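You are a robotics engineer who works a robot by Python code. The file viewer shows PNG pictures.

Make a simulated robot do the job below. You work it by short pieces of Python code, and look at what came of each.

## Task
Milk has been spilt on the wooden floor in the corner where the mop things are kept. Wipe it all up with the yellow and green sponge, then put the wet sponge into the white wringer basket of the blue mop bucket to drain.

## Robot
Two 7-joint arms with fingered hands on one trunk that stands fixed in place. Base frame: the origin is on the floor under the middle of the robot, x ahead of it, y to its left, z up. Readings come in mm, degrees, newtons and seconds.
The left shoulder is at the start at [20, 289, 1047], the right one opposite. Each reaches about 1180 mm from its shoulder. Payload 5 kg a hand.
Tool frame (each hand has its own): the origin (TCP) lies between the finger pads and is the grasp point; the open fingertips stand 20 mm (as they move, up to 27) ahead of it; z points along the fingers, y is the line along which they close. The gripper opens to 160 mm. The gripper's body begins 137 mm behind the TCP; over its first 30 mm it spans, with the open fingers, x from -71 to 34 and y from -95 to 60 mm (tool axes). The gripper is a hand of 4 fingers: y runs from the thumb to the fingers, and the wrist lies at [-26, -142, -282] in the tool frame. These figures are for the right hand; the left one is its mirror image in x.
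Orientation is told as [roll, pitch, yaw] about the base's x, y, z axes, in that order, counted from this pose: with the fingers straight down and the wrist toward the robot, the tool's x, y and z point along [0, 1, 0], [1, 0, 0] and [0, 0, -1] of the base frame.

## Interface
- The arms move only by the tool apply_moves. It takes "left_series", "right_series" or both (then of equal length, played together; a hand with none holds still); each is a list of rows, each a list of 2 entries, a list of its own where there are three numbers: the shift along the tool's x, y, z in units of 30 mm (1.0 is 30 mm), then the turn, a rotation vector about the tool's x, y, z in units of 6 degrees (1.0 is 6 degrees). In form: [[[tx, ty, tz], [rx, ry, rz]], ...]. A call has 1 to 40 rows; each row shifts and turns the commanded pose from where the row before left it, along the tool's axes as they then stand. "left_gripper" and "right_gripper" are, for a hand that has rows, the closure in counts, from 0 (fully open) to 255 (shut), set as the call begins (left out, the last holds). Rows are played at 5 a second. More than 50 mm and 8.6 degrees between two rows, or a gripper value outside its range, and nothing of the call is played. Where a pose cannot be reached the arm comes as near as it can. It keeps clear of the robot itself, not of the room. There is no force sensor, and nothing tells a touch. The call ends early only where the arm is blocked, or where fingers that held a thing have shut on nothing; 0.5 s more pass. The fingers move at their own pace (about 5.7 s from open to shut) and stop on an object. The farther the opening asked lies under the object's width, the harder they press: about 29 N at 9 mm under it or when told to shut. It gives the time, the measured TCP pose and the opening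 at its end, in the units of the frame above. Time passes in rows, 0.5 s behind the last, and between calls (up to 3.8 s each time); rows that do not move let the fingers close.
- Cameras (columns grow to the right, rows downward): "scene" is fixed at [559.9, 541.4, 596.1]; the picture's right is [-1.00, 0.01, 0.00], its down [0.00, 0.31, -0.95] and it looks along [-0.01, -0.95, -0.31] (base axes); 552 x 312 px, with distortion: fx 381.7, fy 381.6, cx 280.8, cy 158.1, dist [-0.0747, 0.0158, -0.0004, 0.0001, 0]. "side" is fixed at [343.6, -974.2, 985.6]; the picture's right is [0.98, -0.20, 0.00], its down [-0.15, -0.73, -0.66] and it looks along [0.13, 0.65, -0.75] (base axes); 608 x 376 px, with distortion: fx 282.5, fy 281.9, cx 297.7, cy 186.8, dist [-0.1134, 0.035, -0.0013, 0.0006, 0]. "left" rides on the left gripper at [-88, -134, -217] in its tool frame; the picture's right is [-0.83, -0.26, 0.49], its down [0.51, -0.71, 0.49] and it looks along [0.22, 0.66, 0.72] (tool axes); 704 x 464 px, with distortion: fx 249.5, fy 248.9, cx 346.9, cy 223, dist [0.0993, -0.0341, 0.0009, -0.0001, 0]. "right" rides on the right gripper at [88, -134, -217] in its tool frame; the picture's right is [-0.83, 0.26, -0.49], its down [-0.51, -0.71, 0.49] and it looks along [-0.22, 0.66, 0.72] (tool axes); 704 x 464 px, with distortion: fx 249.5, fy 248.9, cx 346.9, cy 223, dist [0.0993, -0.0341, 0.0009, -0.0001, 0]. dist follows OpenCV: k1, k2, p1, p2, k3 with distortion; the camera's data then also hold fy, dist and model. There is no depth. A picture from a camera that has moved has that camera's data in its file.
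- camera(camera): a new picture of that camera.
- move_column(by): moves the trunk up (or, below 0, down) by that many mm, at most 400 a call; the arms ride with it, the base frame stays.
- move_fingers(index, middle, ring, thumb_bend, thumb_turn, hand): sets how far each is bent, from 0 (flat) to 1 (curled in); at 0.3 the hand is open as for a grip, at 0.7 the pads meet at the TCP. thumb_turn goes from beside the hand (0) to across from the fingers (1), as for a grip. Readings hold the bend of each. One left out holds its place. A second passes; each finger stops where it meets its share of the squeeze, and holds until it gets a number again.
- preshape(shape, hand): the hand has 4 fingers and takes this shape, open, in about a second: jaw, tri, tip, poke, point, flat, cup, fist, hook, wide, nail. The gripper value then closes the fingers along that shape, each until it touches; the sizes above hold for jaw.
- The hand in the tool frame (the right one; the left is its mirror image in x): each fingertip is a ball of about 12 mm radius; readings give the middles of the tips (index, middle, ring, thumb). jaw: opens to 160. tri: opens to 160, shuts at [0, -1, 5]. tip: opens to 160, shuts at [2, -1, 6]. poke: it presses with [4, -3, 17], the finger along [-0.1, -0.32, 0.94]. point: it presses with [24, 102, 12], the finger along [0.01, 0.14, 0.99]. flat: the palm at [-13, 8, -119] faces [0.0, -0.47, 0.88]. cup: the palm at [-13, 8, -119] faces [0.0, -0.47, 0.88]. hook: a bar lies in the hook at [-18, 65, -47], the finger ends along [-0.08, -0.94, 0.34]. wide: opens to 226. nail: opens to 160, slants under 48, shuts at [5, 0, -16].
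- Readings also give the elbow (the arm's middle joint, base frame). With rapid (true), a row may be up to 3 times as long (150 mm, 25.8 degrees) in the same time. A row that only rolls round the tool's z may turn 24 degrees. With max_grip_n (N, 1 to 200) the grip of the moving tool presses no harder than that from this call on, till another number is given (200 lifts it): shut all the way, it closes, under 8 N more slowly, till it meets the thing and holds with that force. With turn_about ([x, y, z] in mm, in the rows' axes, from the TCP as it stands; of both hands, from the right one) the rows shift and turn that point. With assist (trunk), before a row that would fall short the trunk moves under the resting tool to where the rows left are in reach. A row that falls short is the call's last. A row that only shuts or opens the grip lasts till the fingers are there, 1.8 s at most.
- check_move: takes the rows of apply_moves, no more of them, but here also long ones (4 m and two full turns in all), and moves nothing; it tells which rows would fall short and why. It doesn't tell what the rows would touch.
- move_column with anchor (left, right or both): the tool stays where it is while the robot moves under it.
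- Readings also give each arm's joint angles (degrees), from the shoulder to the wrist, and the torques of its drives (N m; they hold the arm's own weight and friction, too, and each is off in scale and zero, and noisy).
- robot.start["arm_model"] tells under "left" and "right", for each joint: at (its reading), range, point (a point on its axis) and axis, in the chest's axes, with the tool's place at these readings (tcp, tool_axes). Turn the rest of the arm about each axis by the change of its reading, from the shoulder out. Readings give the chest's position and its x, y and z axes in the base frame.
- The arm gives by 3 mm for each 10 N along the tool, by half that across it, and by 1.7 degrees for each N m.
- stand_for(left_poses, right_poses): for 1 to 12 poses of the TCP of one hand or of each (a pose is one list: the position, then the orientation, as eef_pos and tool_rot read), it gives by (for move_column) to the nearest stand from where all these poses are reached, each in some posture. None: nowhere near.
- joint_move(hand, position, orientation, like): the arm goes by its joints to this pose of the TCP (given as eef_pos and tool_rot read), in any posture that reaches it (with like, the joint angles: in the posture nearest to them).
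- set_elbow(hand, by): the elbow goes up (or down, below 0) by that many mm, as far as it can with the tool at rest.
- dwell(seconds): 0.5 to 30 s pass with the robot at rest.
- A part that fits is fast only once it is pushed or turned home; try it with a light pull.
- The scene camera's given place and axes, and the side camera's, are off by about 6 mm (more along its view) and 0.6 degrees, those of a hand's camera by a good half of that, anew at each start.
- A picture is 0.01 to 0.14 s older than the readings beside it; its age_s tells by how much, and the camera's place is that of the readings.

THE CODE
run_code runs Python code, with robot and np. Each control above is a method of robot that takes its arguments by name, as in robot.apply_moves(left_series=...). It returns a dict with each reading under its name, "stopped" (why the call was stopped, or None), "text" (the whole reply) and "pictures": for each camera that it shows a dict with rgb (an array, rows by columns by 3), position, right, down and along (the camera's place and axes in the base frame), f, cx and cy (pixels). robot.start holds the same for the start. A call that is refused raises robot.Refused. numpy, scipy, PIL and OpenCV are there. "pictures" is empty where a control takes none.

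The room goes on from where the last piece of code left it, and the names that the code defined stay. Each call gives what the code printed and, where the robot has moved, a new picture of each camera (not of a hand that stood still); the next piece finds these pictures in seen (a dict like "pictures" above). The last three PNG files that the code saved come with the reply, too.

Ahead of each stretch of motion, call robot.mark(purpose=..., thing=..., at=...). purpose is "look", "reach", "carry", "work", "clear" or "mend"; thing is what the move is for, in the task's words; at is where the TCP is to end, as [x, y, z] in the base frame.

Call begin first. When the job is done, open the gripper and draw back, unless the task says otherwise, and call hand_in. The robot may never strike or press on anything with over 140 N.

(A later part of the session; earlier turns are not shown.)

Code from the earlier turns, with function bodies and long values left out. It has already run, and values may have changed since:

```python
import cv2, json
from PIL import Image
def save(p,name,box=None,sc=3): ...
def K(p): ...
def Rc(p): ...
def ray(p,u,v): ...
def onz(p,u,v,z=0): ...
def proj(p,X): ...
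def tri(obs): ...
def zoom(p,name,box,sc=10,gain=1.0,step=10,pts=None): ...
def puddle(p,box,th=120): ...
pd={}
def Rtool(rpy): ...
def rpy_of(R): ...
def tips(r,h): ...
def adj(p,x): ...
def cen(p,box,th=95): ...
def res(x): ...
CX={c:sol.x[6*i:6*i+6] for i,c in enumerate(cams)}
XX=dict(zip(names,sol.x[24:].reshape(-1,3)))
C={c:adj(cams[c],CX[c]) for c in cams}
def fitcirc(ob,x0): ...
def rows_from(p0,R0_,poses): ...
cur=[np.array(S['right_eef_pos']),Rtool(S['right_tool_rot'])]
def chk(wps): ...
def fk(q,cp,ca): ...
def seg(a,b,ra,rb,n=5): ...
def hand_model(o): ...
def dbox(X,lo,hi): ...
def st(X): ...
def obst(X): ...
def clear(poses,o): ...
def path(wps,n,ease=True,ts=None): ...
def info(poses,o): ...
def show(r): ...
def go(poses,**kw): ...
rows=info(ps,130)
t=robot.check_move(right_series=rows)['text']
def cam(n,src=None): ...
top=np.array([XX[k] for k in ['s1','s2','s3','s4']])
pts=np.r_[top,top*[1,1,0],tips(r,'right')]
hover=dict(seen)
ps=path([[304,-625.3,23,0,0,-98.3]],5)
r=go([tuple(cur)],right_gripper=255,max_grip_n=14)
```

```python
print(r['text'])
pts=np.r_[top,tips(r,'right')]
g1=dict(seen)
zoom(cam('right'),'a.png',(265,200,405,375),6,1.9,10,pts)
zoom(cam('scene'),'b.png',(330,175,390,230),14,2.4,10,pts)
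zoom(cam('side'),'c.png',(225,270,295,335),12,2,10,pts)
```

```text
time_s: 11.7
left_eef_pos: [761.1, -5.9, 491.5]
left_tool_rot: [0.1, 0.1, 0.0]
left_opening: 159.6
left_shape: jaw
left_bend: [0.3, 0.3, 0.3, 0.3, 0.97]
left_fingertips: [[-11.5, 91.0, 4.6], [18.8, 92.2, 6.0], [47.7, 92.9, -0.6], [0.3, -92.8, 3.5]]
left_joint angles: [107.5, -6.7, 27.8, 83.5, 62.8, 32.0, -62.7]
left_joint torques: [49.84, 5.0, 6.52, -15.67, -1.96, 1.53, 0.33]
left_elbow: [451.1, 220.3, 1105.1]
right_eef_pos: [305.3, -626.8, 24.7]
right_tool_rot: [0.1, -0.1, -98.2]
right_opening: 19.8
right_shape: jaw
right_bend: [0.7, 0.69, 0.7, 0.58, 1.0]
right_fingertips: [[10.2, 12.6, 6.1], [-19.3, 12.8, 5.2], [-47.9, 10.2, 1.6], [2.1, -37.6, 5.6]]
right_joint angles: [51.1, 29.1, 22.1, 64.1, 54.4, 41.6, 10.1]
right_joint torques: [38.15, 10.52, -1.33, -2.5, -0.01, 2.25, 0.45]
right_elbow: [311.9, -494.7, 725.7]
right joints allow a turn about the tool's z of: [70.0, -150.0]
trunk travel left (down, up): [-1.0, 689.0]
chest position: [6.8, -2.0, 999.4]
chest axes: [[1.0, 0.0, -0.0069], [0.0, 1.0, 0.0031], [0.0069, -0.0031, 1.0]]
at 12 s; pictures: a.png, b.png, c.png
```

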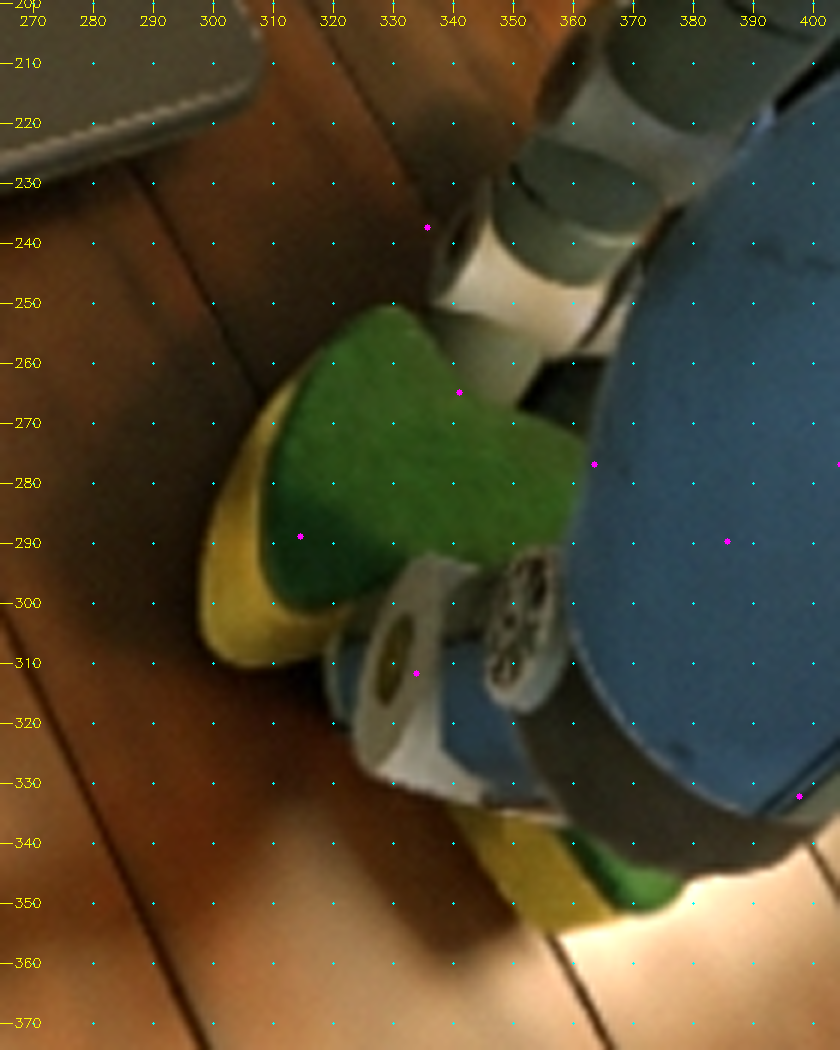

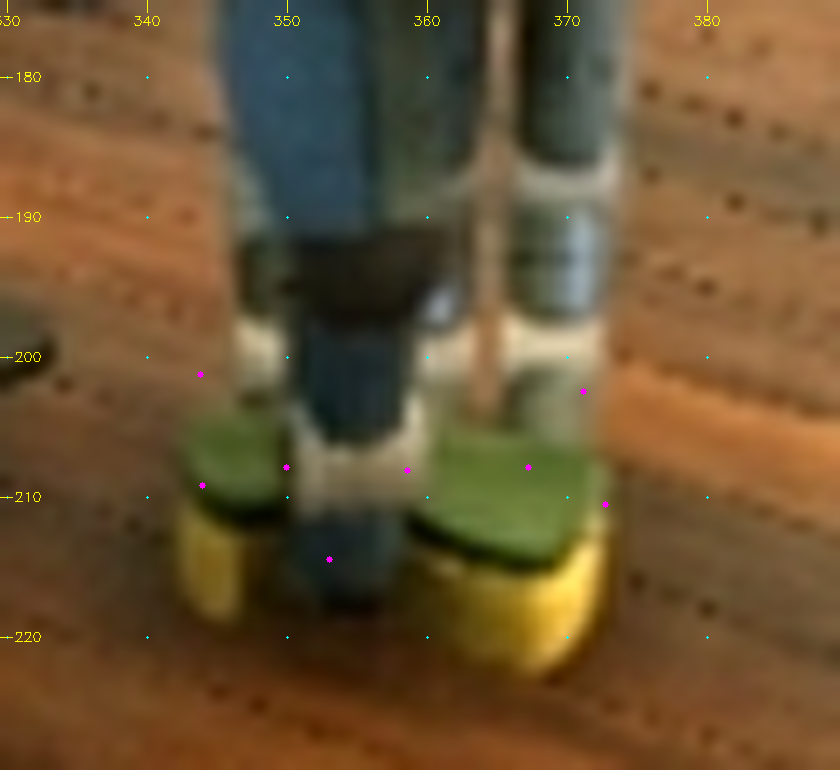

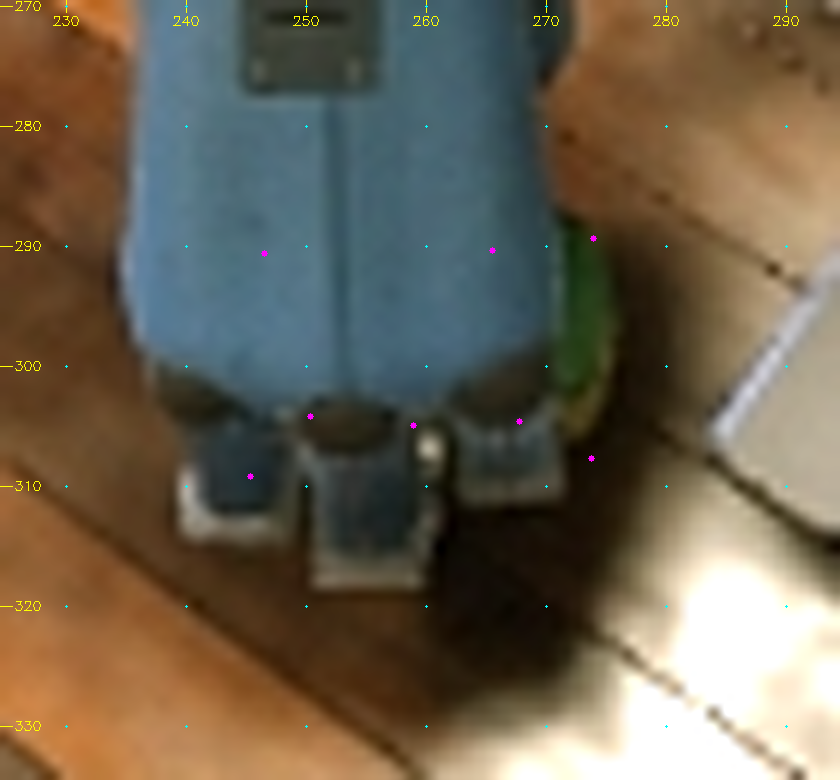

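```python
robot.mark(purpose='reach',thing='yellow and green sponge',at=[304,-626,24])
r=go([tuple(cur)],right_gripper=183)
pts=np.r_[top,tips(r,'right')]
g2={n:robot.camera(camera=n)['pictures'][n] for n in ['right','scene','side']}
zoom(cam('right',g2),'a.png',(265,200,405,375),6,1.9,10,pts)
zoom(cam('scene',g2),'b.png',(330,175,390,230),14,2.4,10,pts)
```

```text
stopped None
time_s 13.1
right_eef_pos [305.3, -627.0, 24.1]
right_tool_rot [0.1, -0.2, -98.2]
right_opening 47.2
right_bend [0.58, 0.57, 0.58, 0.6, 1.0]
right_fingertips [[9.9, 36.8, 5.9], [-18.9, 37.9, 6.0], [-48.2, 35.7, 0.9], [0.8, -29.8, 3.0]]
right_joint angles [51.0, 29.0, 22.2, 63.9, 54.5, 41.7, 10.1]
right_joint torques [38.81, 10.99, -1.95, -1.58, 0.04, 2.45, 0.38]
right_elbow [308.5, -495.4, 725.1]
chest position [6.8, -2.2, 999.4]
trunk travel left (down, up) [-1.0, 689.0]
left_eef_pos [761.1, -6.0, 491.6]
at 13 s; pictures: scene, right, side, a.png, b.png
```

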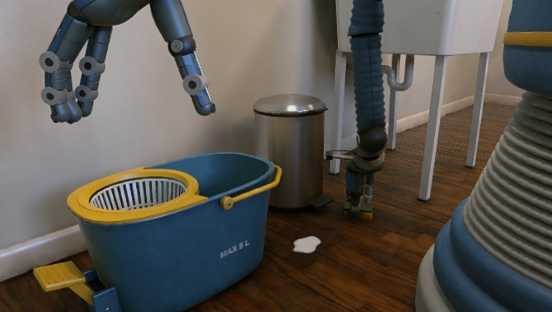

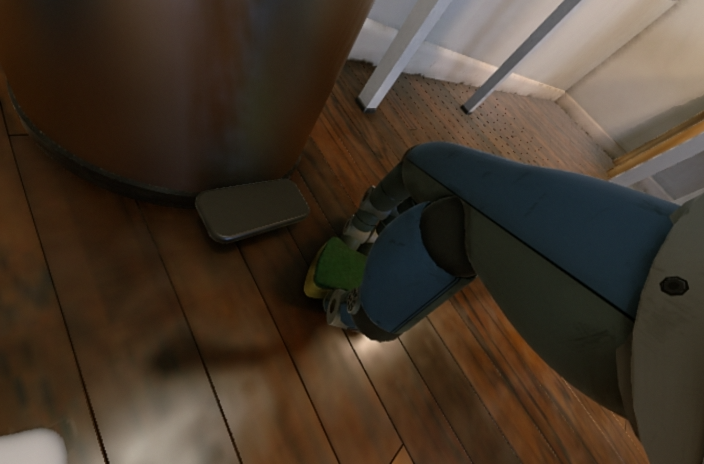

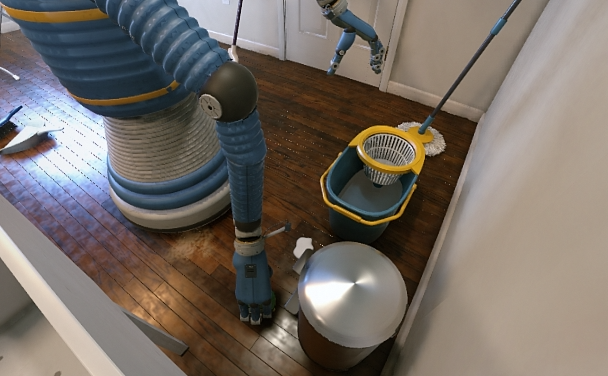

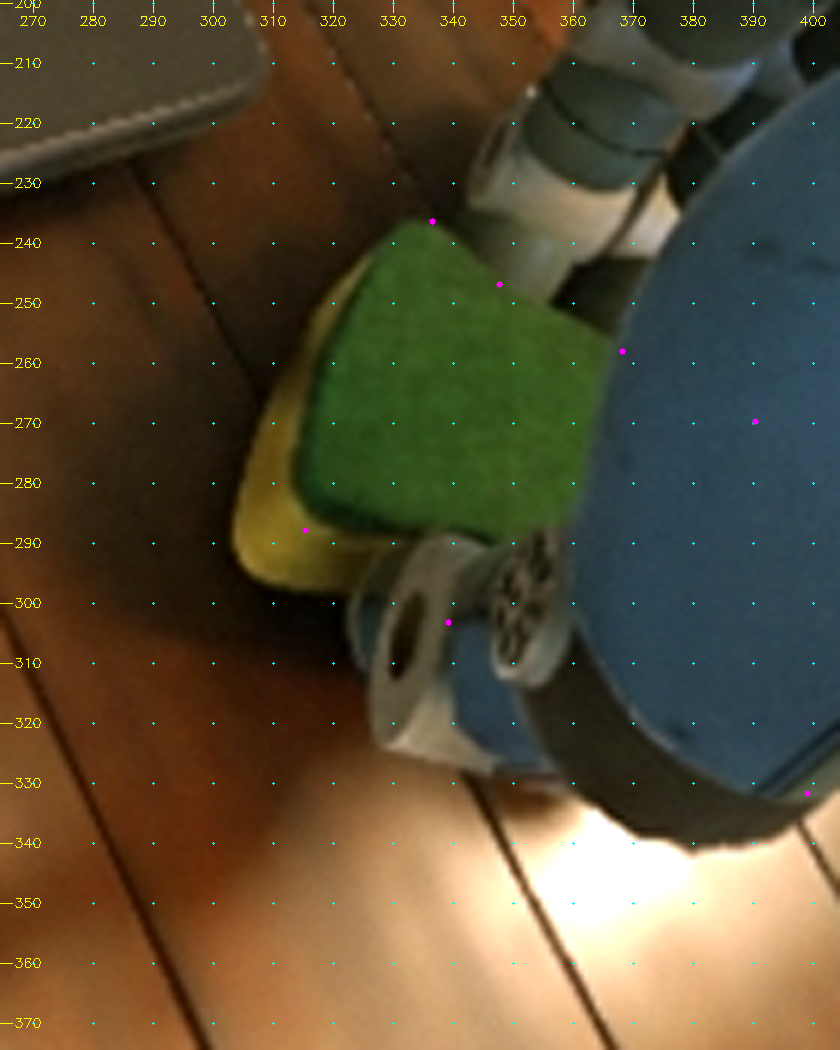

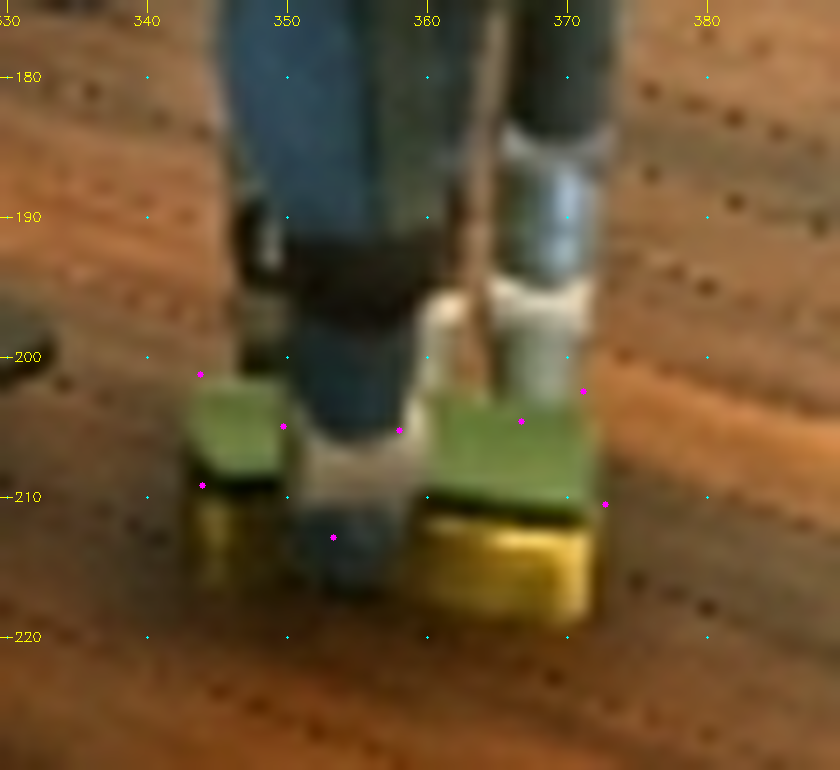

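```python
for n in pd:
    Y=st(pd[n]);print(n,Y.min(0),Y.max(0))
def topview(p,cs=28,ct=648,half=150,scl=3,z=0.5,gain=1.6):
    s,t=np.meshgrid(cs+half-(np.arange(2*half*scl)+.5)/scl,ct+half-(np.arange(2*half*scl)+.5)/scl)
    X=np.c_[((s+t)/2**.5).ravel(),((s-t)/2**.5).ravel(),np.full(s.size,z)]
    c=(X-p['position'])@Rc(p).T;x=c[:,0]/c[:,2];y=c[:,1]/c[:,2];r2=x*x+y*y;k1,k2,p1,p2,k3=p['dist'];f=1+k1*r2+k2*r2*r2
    u=p['f']*(x*f+2*p1*x*y+p2*(r2+2*x*x))+p['cx'];v=p['fy']*(y*f+p1*(r2+2*y*y)+2*p2*x*y)+p['cy']
    u[(r2>3.2)|(c[:,2]<0)]=-9
    im=cv2.remap(p['rgb'],u.reshape(s.shape).astype('f4'),v.reshape(s.shape).astype('f4'),cv2.INTER_CUBIC)
    im=np.clip(im*gain,0,255).astype('u1')
    for a in range(-200,1000,50):
        x=int((cs+half-a)*scl);y=int((ct+half-a)*scl)
        cv2.line(im,(x,0),(x,10),(255,255,0));cv2.putText(im,'s%d'%a,(x-14,24),0,.45,(255,255,0))
        cv2.line(im,(0,y),(10,y),(255,255,0));cv2.putText(im,'t%d'%a,(12,y+4),0,.45,(255,255,0))
    for a,b,_ in st(pd['rc'])[::3]: cv2.circle(im,(int((cs+half-a)*scl),int((ct+half-b)*scl)),1,(0,255,255),-1)
    return im
Image.fromarray(np.hstack([topview(C['rc'],scl=2),topview(C['sc'],scl=2),topview(cam('right',hover),scl=2)])).save('a.png')
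def W(s,t,z,yaw=-45):
    c=np.array([(s+t)/2**.5,(s-t)/2**.5,z]);return list(c-Rtool([0,0,yaw])@[-13,3,0])+[0,0,yaw]
ps=path([[308,-610,62,0,0,-95],[365,-500,80,0,0,-68],W(10,590,50)],12)
info(ps,47)
for s,t in [(50,700),(60,690),(60,650),(0,710)]: print(s,t,clear([(np.array(W(s,t,21)[:3]),Rtool([0,0,-45]))],47))
```

```text
sc [-22.74 611.73   1.  ] [ 77.54 685.57   1.  ]
sd [-19.75 610.92   1.  ] [ 79.2  681.94   1.  ]
rc [-22.14 610.97   1.  ] [ 79.46 686.81   1.  ]
12 max step 32.115683877356375 6.48767919408299 {'bin': (56, 4), 'tab': (132, 1), 'pedal': (36, 0), 'bucket': (62, 11), 'wall': (350, 0), 'sink': (135, 0)}
50 700 {'bin': (69, 0), 'tab': (197, 0), 'pedal': (115, 0), 'bucket': (3, 0), 'wall': (293, 0), 'sink': (457, 0)}
60 690 {'bin': (83, 0), 'tab': (209, 0), 'pedal': (125, 0), 'bucket': (-7, 0), 'wall': (303, 0), 'sink': (467, 0)}
60 650 {'bin': (110, 0), 'tab': (233, 0), 'pedal': (125, 0), 'bucket': (-2, 0), 'wall': (343, 0), 'sink': (467, 0)}
0 710 {'bin': (25, 0), 'tab': (159, 0), 'pedal': (67, 0), 'bucket': (36, 0), 'wall': (283, 0), 'sink': (407, 0)}
at 13 s; pictures: a.png
```

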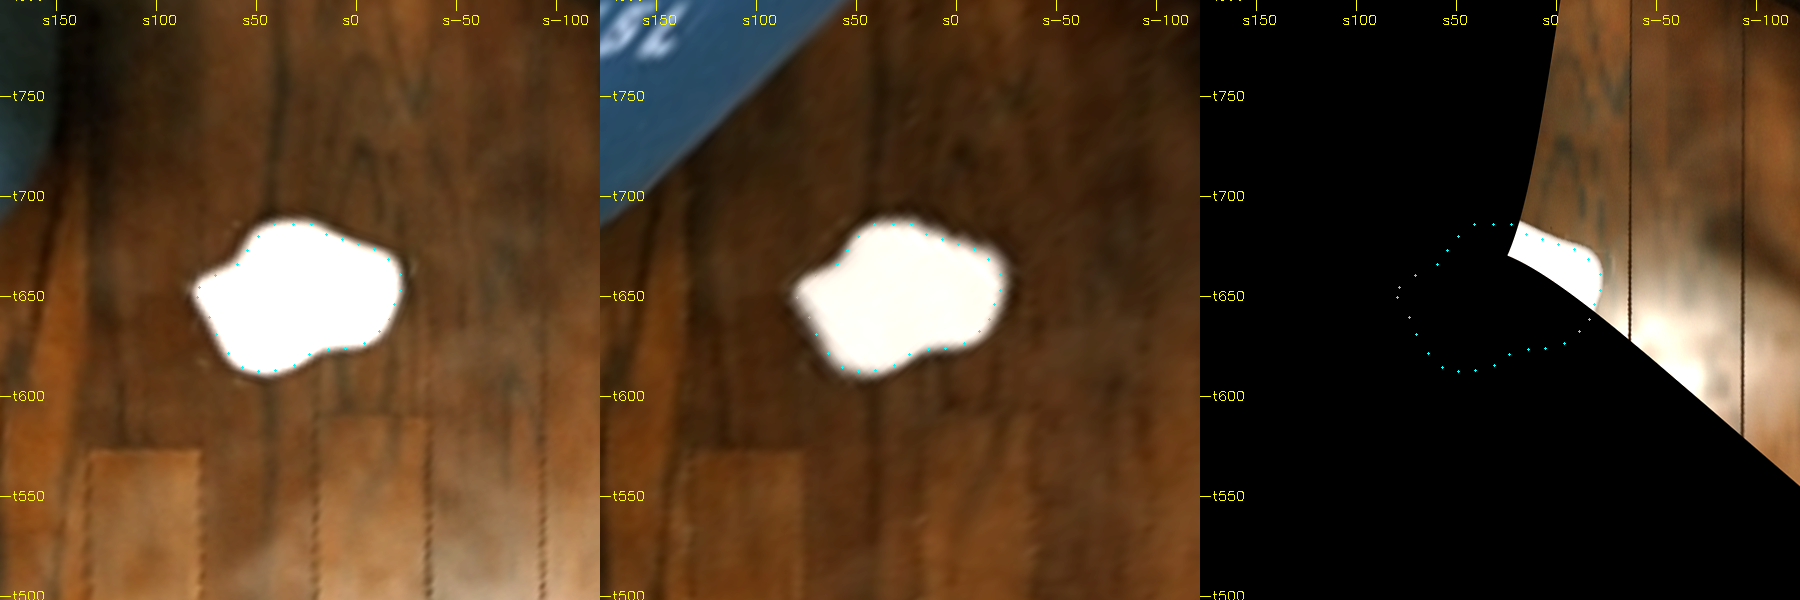

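```python
rim=np.array([onz(C['rc'],u,v,260) for u,v in [(236,140),(248,167),(260,183),(275,194.5),(290,202),(310,204.5),(330,202.5),(343,196),(348.5,183),(345,165)]]);print(st(rim))
rim2=np.array([onz(C['sd'],u,v,260) for u,v in [(330,170),(326,185),(331,198),(345,207),(360,213),(375,216.5),(392,210),(405,195)]]);print(st(rim2))
bs=np.array([onz(C['rc'],u,v,3) for u,v in [(228,183),(238,207),(244,220),(252,230),(262,235.5),(275,237),(290,235)]]);print(st(bs))
hd=np.array([onz(C['rc'],u,v,248) for u,v in [(231,135),(250,185),(293,213),(346,206)]]);print(st(hd))
hd2=np.array([onz(C['sd'],u,v,248) for u,v in [(340,154),(321.5,180),(324.5,200),(369,223.5),(399,215)]]);print(st(hd2))
```

```text
[[292.43 622.32 260.  ]
 [216.58 625.92 260.  ]
 [173.16 638.34 260.  ]
 [141.03 661.13 260.  ]
 [118.34 688.36 260.  ]
 [106.21 734.85 260.  ]
 [105.46 791.95 260.  ]
 [120.45 840.93 260.  ]
 [160.31 880.81 260.  ]
 [223.26 901.   260.  ]]
[[221.12 634.01 260.  ]
 [150.04 658.08 260.  ]
 [109.22 700.46 260.  ]
 [101.55 756.33 260.  ]
 [106.62 807.29 260.  ]
 [120.44 853.08 260.  ]
 [174.76 889.26 260.  ]
 [259.65 903.54 260.  ]]
[[362.35 657.03   3.  ]
 [271.52 662.04   3.  ]
 [224.04 666.43   3.  ]
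 [186.59 679.17   3.  ]
 [162.83 702.04   3.  ]
 [149.89 738.87   3.  ]
 [146.98 788.73   3.  ]]
[[318.45 620.55 248.  ]
 [177.54 621.02 248.  ]
 [ 96.05 691.64 248.  ]
 [ 96.13 845.85 248.  ]]
[[330.35 618.61 248.  ]
 [171.66 628.46 248.  ]
 [ 98.82 682.78 248.  ]
 [ 94.32 846.75 248.  ]
 [178.51 915.43 248.  ]]
at 13 s; pictures: none, as the robot has not moved
```

```python
from scipy.spatial import cKDTree
def dens(L,n=40):
    L=np.array(L,float);d=np.r_[0,np.cumsum(np.linalg.norm(np.diff(L,axis=0),axis=1))]
    return np.array([np.interp(np.linspace(0,d[-1],n),d,L[:,k]) for k in range(3)]).T
rimL=dens([[560,660,265],[450,625,265],[292,622,262],[216,626,262],[173,638,262],[141,661,262],[116,688,262],[104,735,262],[103,792,262],[120,848,262],[160,882,262]],110)
basL=dens([[520,690,0],[440,660,0],[362,657,0],[271,662,0],[224,666,0],[186,679,0],[163,702,0],[150,739,0],[147,789,0],[160,835,0],[190,862,0]],110)
wallp=np.concatenate([basL*(1-f)+rimL*f for f in np.linspace(0,1,45)])
handp=dens([[330,612,246],[175,622,248],[96,686,248],[95,846,248],[178,915,248]],150)
Tw,Th=cKDTree(wallp),cKDTree(handp)
obst0=obst
def obst(X):
    D=obst0(X);Y=st(X);D['bucket']=Tw.query(Y)[0];D['handle']=Th.query(Y)[0]-7;return D
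for yaw in (-45,-38,-30,-20):
    for s,t in [(50,680),(58,660),(58,630),(40,610),(0,675)]:
        c=clear([(np.array(W(s,t,21,yaw)[:3]),Rtool([0,0,yaw]))],47);print(yaw,s,t,{k:c[k][0] for k in ['bin','bucket','handle']})
```

```text
-45 50 680 {'bin': 82, 'bucket': 24, 'handle': 38}
-45 58 660 {'bin': 101, 'bucket': 22, 'handle': 45}
-45 58 630 {'bin': 123, 'bucket': 32, 'handle': 60}
-45 40 610 {'bin': 127, 'bucket': 56, 'handle': 77}
-45 0 675 {'bin': 51, 'bucket': 73, 'handle': 70}
-38 50 680 {'bin': 86, 'bucket': 21, 'handle': 41}
-38 58 660 {'bin': 105, 'bucket': 19, 'handle': 48}
-38 58 630 {'bin': 125, 'bucket': 28, 'handle': 62}
-38 40 610 {'bin': 128, 'bucket': 51, 'handle': 78}
-38 0 675 {'bin': 53, 'bucket': 69, 'handle': 73}
-30 50 680 {'bin': 93, 'bucket': 16, 'handle': 44}
-30 58 660 {'bin': 111, 'bucket': 12, 'handle': 50}
-30 58 630 {'bin': 130, 'bucket': 21, 'handle': 64}
-30 40 610 {'bin': 132, 'bucket': 45, 'handle': 79}
-30 0 675 {'bin': 58, 'bucket': 65, 'handle': 75}
-20 50 680 {'bin': 103, 'bucket': 8, 'handle': 47}
-20 58 660 {'bin': 121, 'bucket': 6, 'handle': 52}
-20 58 630 {'bin': 140, 'bucket': 15, 'handle': 66}
-20 40 610 {'bin': 140, 'bucket': 40, 'handle': 81}
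-20 0 675 {'bin': 66, 'bucket': 57, 'handle': 77}
at 13 s; pictures: none, as the robot has not moved
```

```python
ps=path([[308,-608,62,0,0,-95],[365,-515,78,0,0,-70],W(-5,650,46)],13)
rows=info(ps,47)
t=robot.check_move(right_series=rows)['text'];print(t)
c=clear(ps,47)
if t.startswith('every') and min(v[0] for v in c.values())>25:
    robot.mark(purpose='carry',thing='yellow and green sponge',at=[float(v) for v in W(-5,650,22)[:3]])
    r=go(ps)
    g3={n:robot.camera(camera=n)['pictures'][n] for n in ['right','scene','side']}
    def spbox(r):
        B=np.array([[-13+a*47,3+b*32,z] for a in(-1,1) for b in(-1,1) for z in(24,-8)])
        return B@Rtool(r['right_tool_rot']).T+r['right_eef_pos']
    zoom(cam('right',g3),'a.png',(245,200,405,375),6,1.6,10,spbox(r))
    zoom(cam('scene',g3),'b.png',(280,195,350,265),12,1.9,10,spbox(r))
```

```text
13 max step 27.118301605172913 5.921022257168542 {'bin': (56, 4), 'tab': (132, 1), 'pedal': (36, 0), 'bucket': (80, 12), 'wall': (343, 12), 'sink': (135, 0), 'handle': (68, 12)}
every row is in reach
right fingertips at the last pose, as now bent (base frame): [[495.0, -472.0, 41.0], [476.0, -494.0, 41.0], [454.0, -513.0, 46.0], [443.0, -433.0, 43.0]]
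stopped None
time_s 16.5
right_eef_pos [463.3, -453.3, 47.1]
right_tool_rot [-0.1, 0.1, -44.9]
right_opening 45.1
right_bend [0.56, 0.57, 0.6, 0.6, 1.0]
right_fingertips [[9.8, 39.2, 7.1], [-19.2, 38.0, 7.0], [-48.7, 33.0, -0.7], [1.5, -36.0, 4.6]]
right_joint angles [58.8, 15.2, 11.8, 70.3, 23.9, 47.7, 3.1]
right_joint torques [49.51, 5.56, 0.09, -2.41, -0.24, 2.56, 0.36]
right_elbow [372.1, -400.1, 743.8]
chest position [8.3, -1.6, 998.9]
trunk travel left (down, up) [-1.0, 689.0]
left_eef_pos [761.1, -6.0, 491.6]
at 16 s; pictures: scene, right, side, a.png, b.png
```

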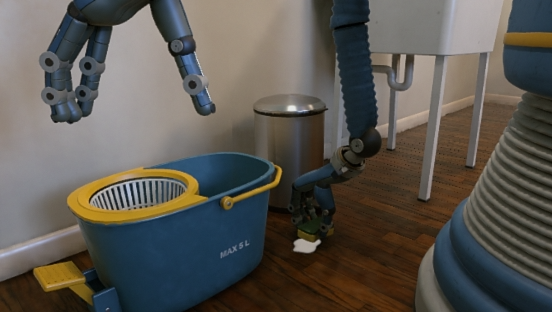

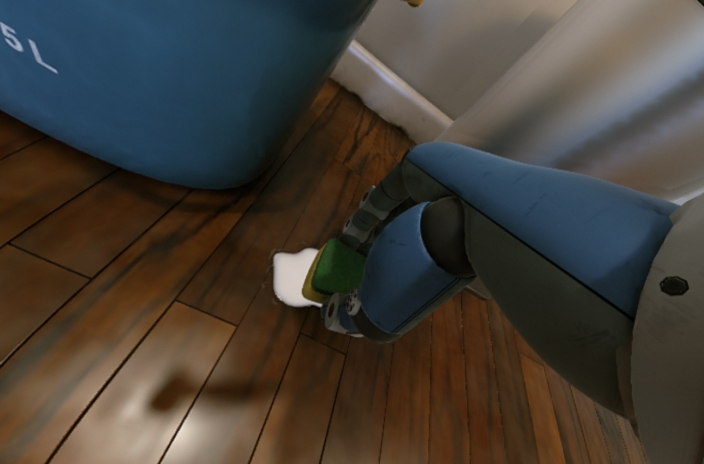

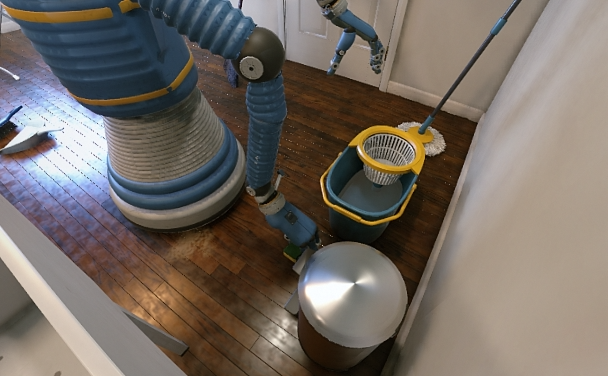

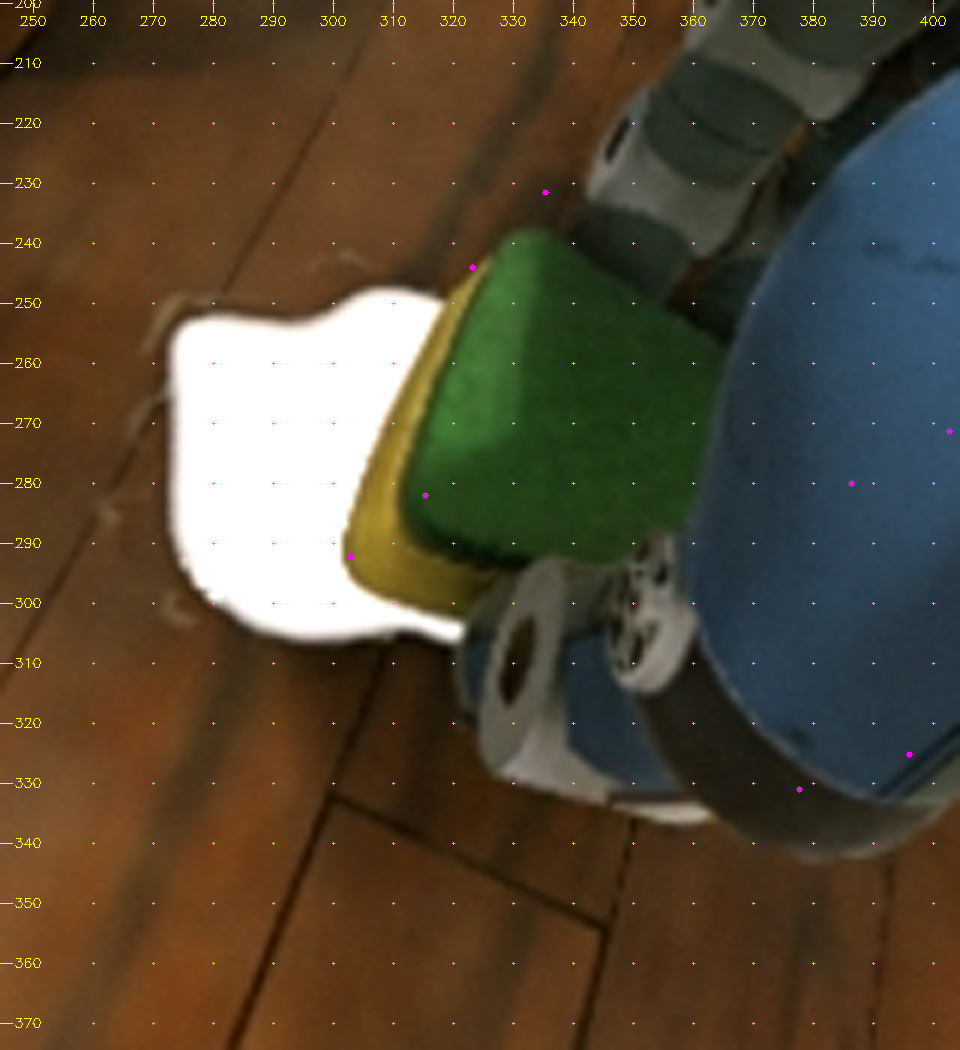

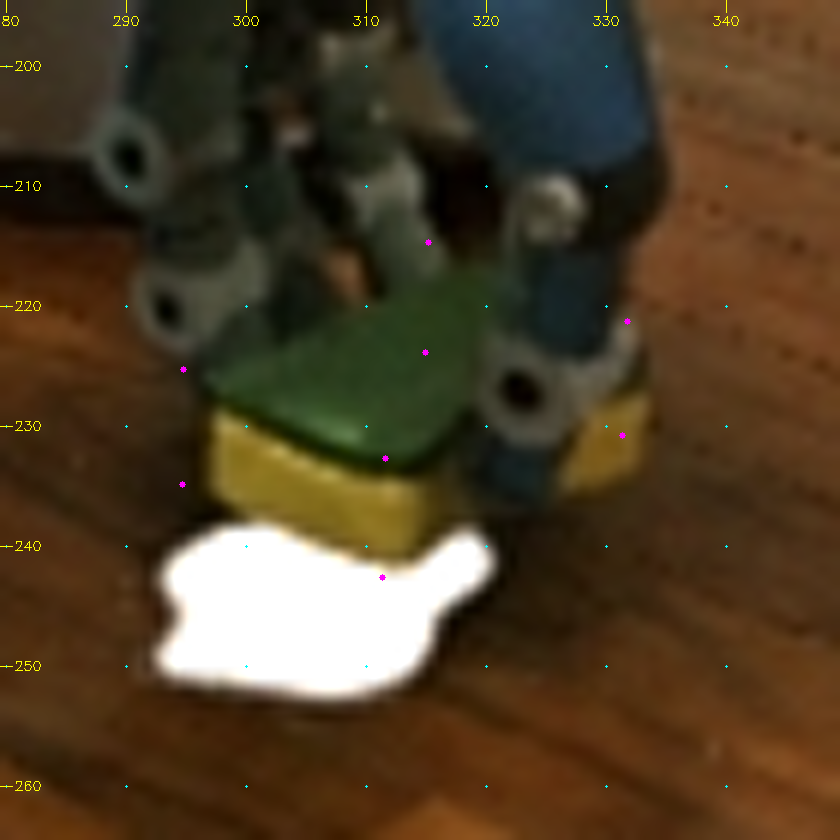

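```python
def W(s,t,z,yaw=-45):
    c=np.array([(s+t)/2**.5,(s-t)/2**.5,z]);return [float(v) for v in c-Rtool([0,0,yaw])@[-13,-2,0]]+[0,0,yaw]
def PW(*a): w=W(*a);return (np.array(w[:3]),Rtool(w[3:]))
ZW=20
ps=[PW(-4,646,37),PW(-3,647,28),PW(-2,648,22.5),PW(-2,649,ZW)]
n=30
for a in np.linspace(0,2*np.pi,n+1)[1:]:
    ps.append(PW(28-30*np.cos(a),649+28*np.sin(a),ZW))
rows=info(ps,47)
t=robot.check_move(right_series=rows)['text'];print(t)
def look():
    g={n:robot.camera(camera=n)['pictures'][n] for n in ['right','scene','side']}
    zoom(cam('right',g),'a.png',(225,190,405,375),5,1.6,10)
    zoom(cam('scene',g),'b.png',(270,195,350,275),11,1.9,10)
    Image.fromarray(np.hstack([topview(cam(n,g),scl=2) for n in g])).save('c.png');return g
if t.startswith('every'):
    robot.mark(purpose='work',thing='spilt milk',at=W(-2,649,ZW)[:3])
    r=go(ps);g4=look()
```

```text
34 max step 9.110433579144301 0.0 {'bin': (56, 7), 'tab': (187, 7), 'pedal': (65, 3), 'bucket': (23, 17), 'wall': (311, 10), 'sink': (403, 0), 'handle': (42, 14)}
every row is in reach
right fingertips at the last pose, as now bent (base frame): [[502.0, -475.0, 14.0], [480.0, -495.0, 14.0], [457.0, -512.0, 21.0], [443.0, -428.0, 16.0]]
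stopped None
time_s 23.9
right_eef_pos [466.6, -452.9, 22.6]
right_tool_rot [-0.1, 0.1, -45.0]
right_opening 44.6
right_bend [0.57, 0.57, 0.6, 0.6, 1.0]
right_fingertips [[9.3, 37.7, 6.9], [-18.5, 36.9, 7.0], [-48.7, 33.0, -0.7], [0.8, -37.0, 4.3]]
right_joint angles [55.3, 13.6, 11.4, 63.6, 25.5, 44.5, 2.6]
right_joint torques [49.03, 6.73, -0.76, -5.41, -0.15, 2.63, 0.38]
right_elbow [360.0, -386.9, 720.4]
chest position [8.1, -1.4, 998.9]
trunk travel left (down, up) [-1.0, 689.0]
left_eef_pos [761.1, -6.0, 491.5]
at 24 s; pictures: scene, right, side, a.png, b.png, c.png
```

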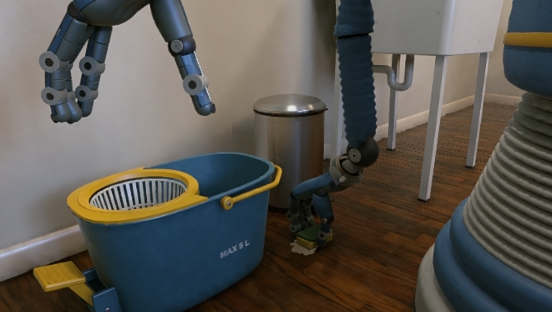

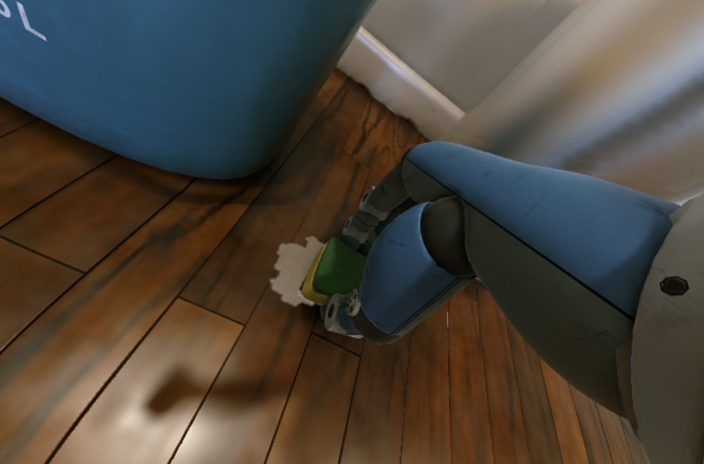

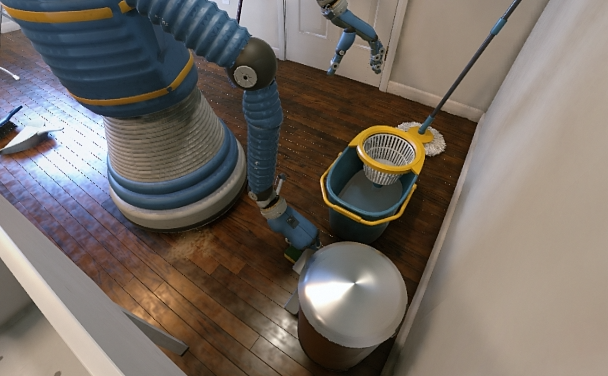

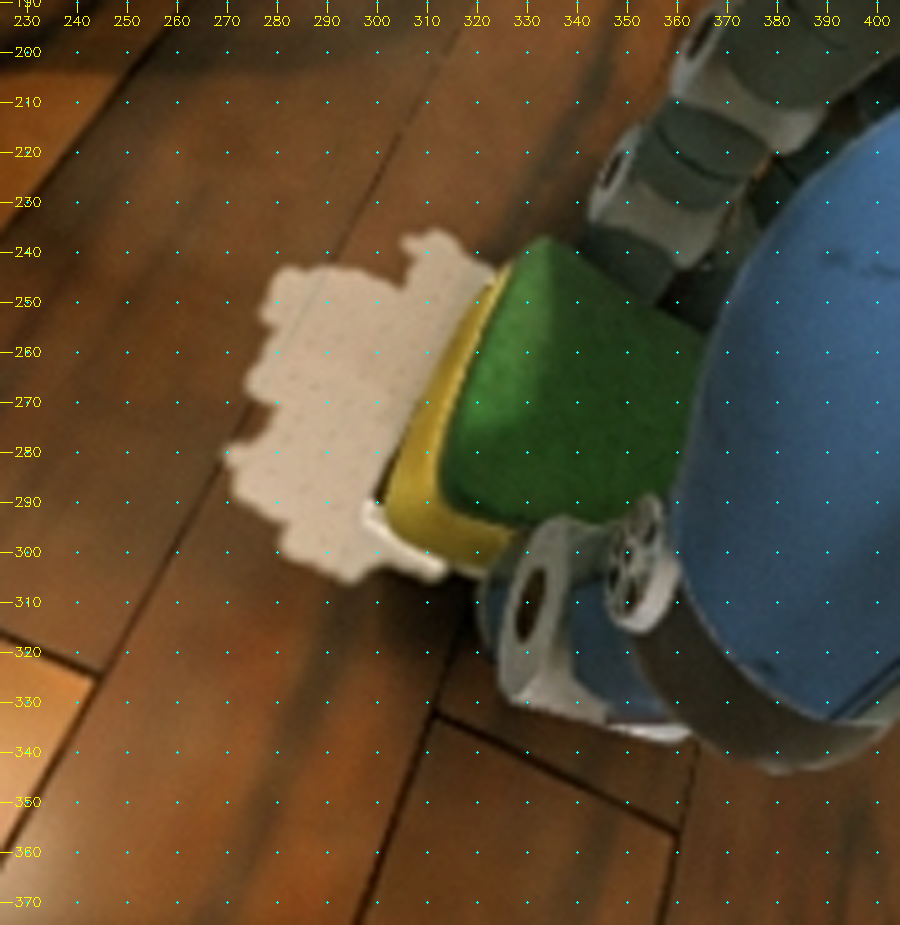

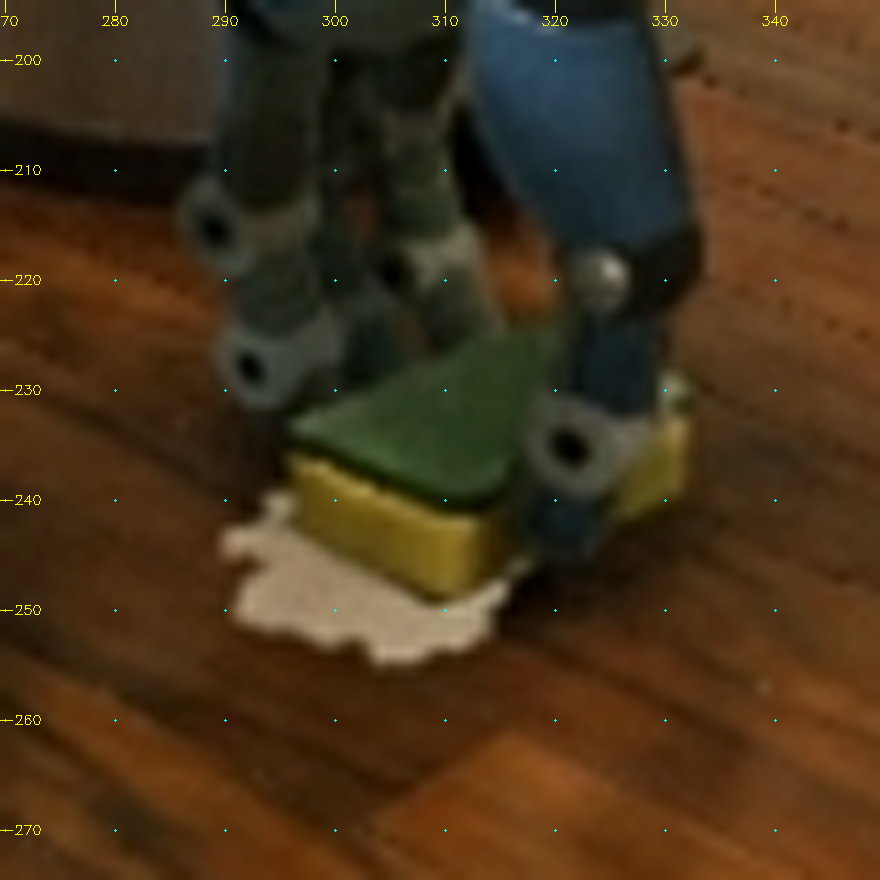

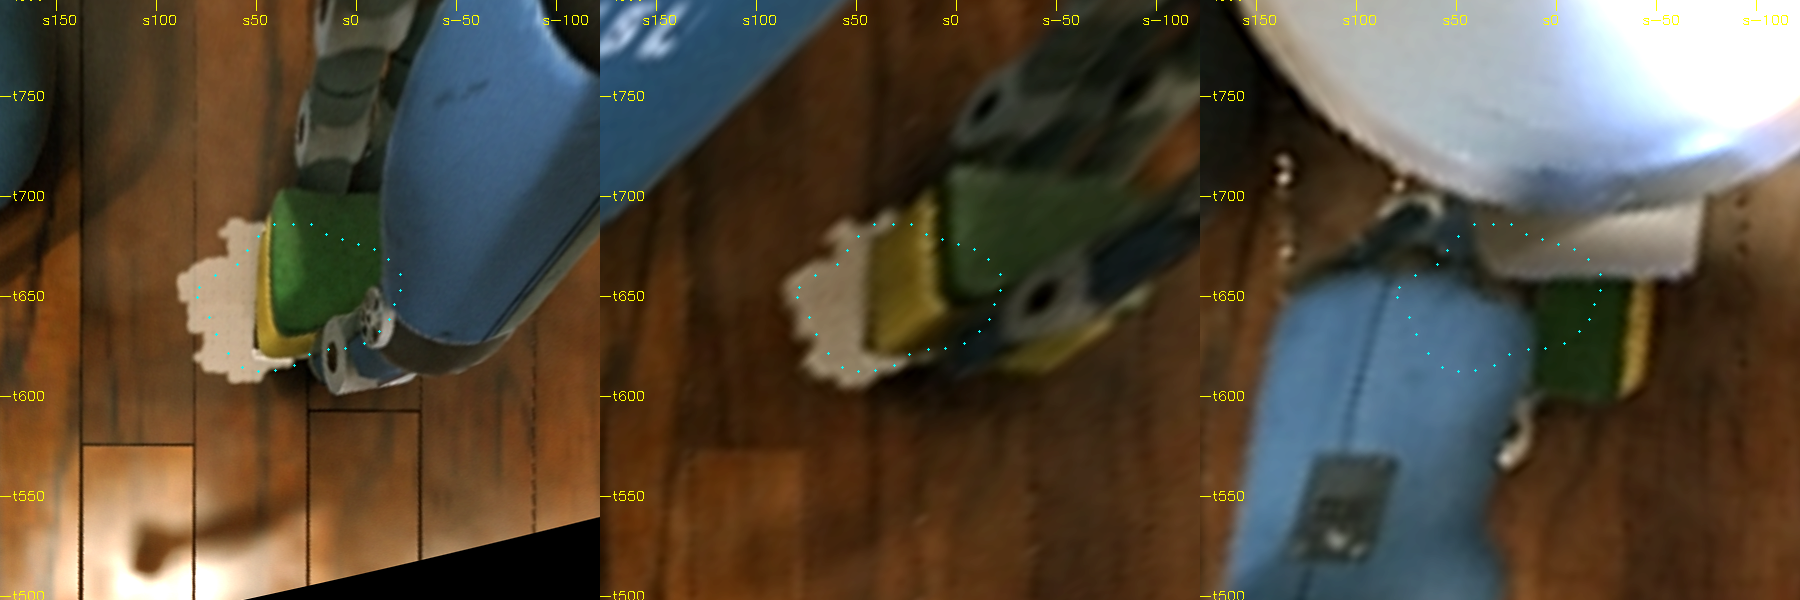

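```python
ZW=17.5
ps=[PW(-2,650,ZW)]
n=22
for a in np.linspace(0,2*np.pi,n+1)[1:]:
    ps.append(PW(28-30*np.cos(a),649+28*np.sin(a),ZW))
rows=info(ps,47)
robot.mark(purpose='work',thing='spilt milk',at=W(-2,649,ZW)[:3])
r=go(ps);g5=look()
```

```text
23 max step 8.538890296397037 0.0 {'bin': (56, 3), 'tab': (188, 3), 'pedal': (65, 22), 'bucket': (23, 10), 'wall': (311, 5), 'sink': (405, 22), 'handle': (44, 8)}
stopped None
time_s 29.0
right_eef_pos [467.7, -450.0, 20.9]
right_tool_rot [0.3, 0.4, -44.9]
right_opening 45.1
right_bend [0.58, 0.57, 0.6, 0.59, 1.0]
right_fingertips [[10.5, 35.5, 5.8], [-18.5, 36.9, 7.0], [-48.7, 33.0, -0.7], [0.7, -38.0, 4.8]]
right_joint angles [55.0, 13.8, 11.8, 63.2, 25.0, 44.1, 2.7]
right_joint torques [45.71, 7.71, -2.23, -6.12, 0.27, 2.6, 0.05]
right_elbow [357.1, -388.4, 720.8]
chest position [7.3, -2.1, 998.7]
trunk travel left (down, up) [-1.0, 689.0]
left_eef_pos [761.1, -6.1, 491.5]
at 29 s; pictures: scene, side, a.png, b.png, c.png
```

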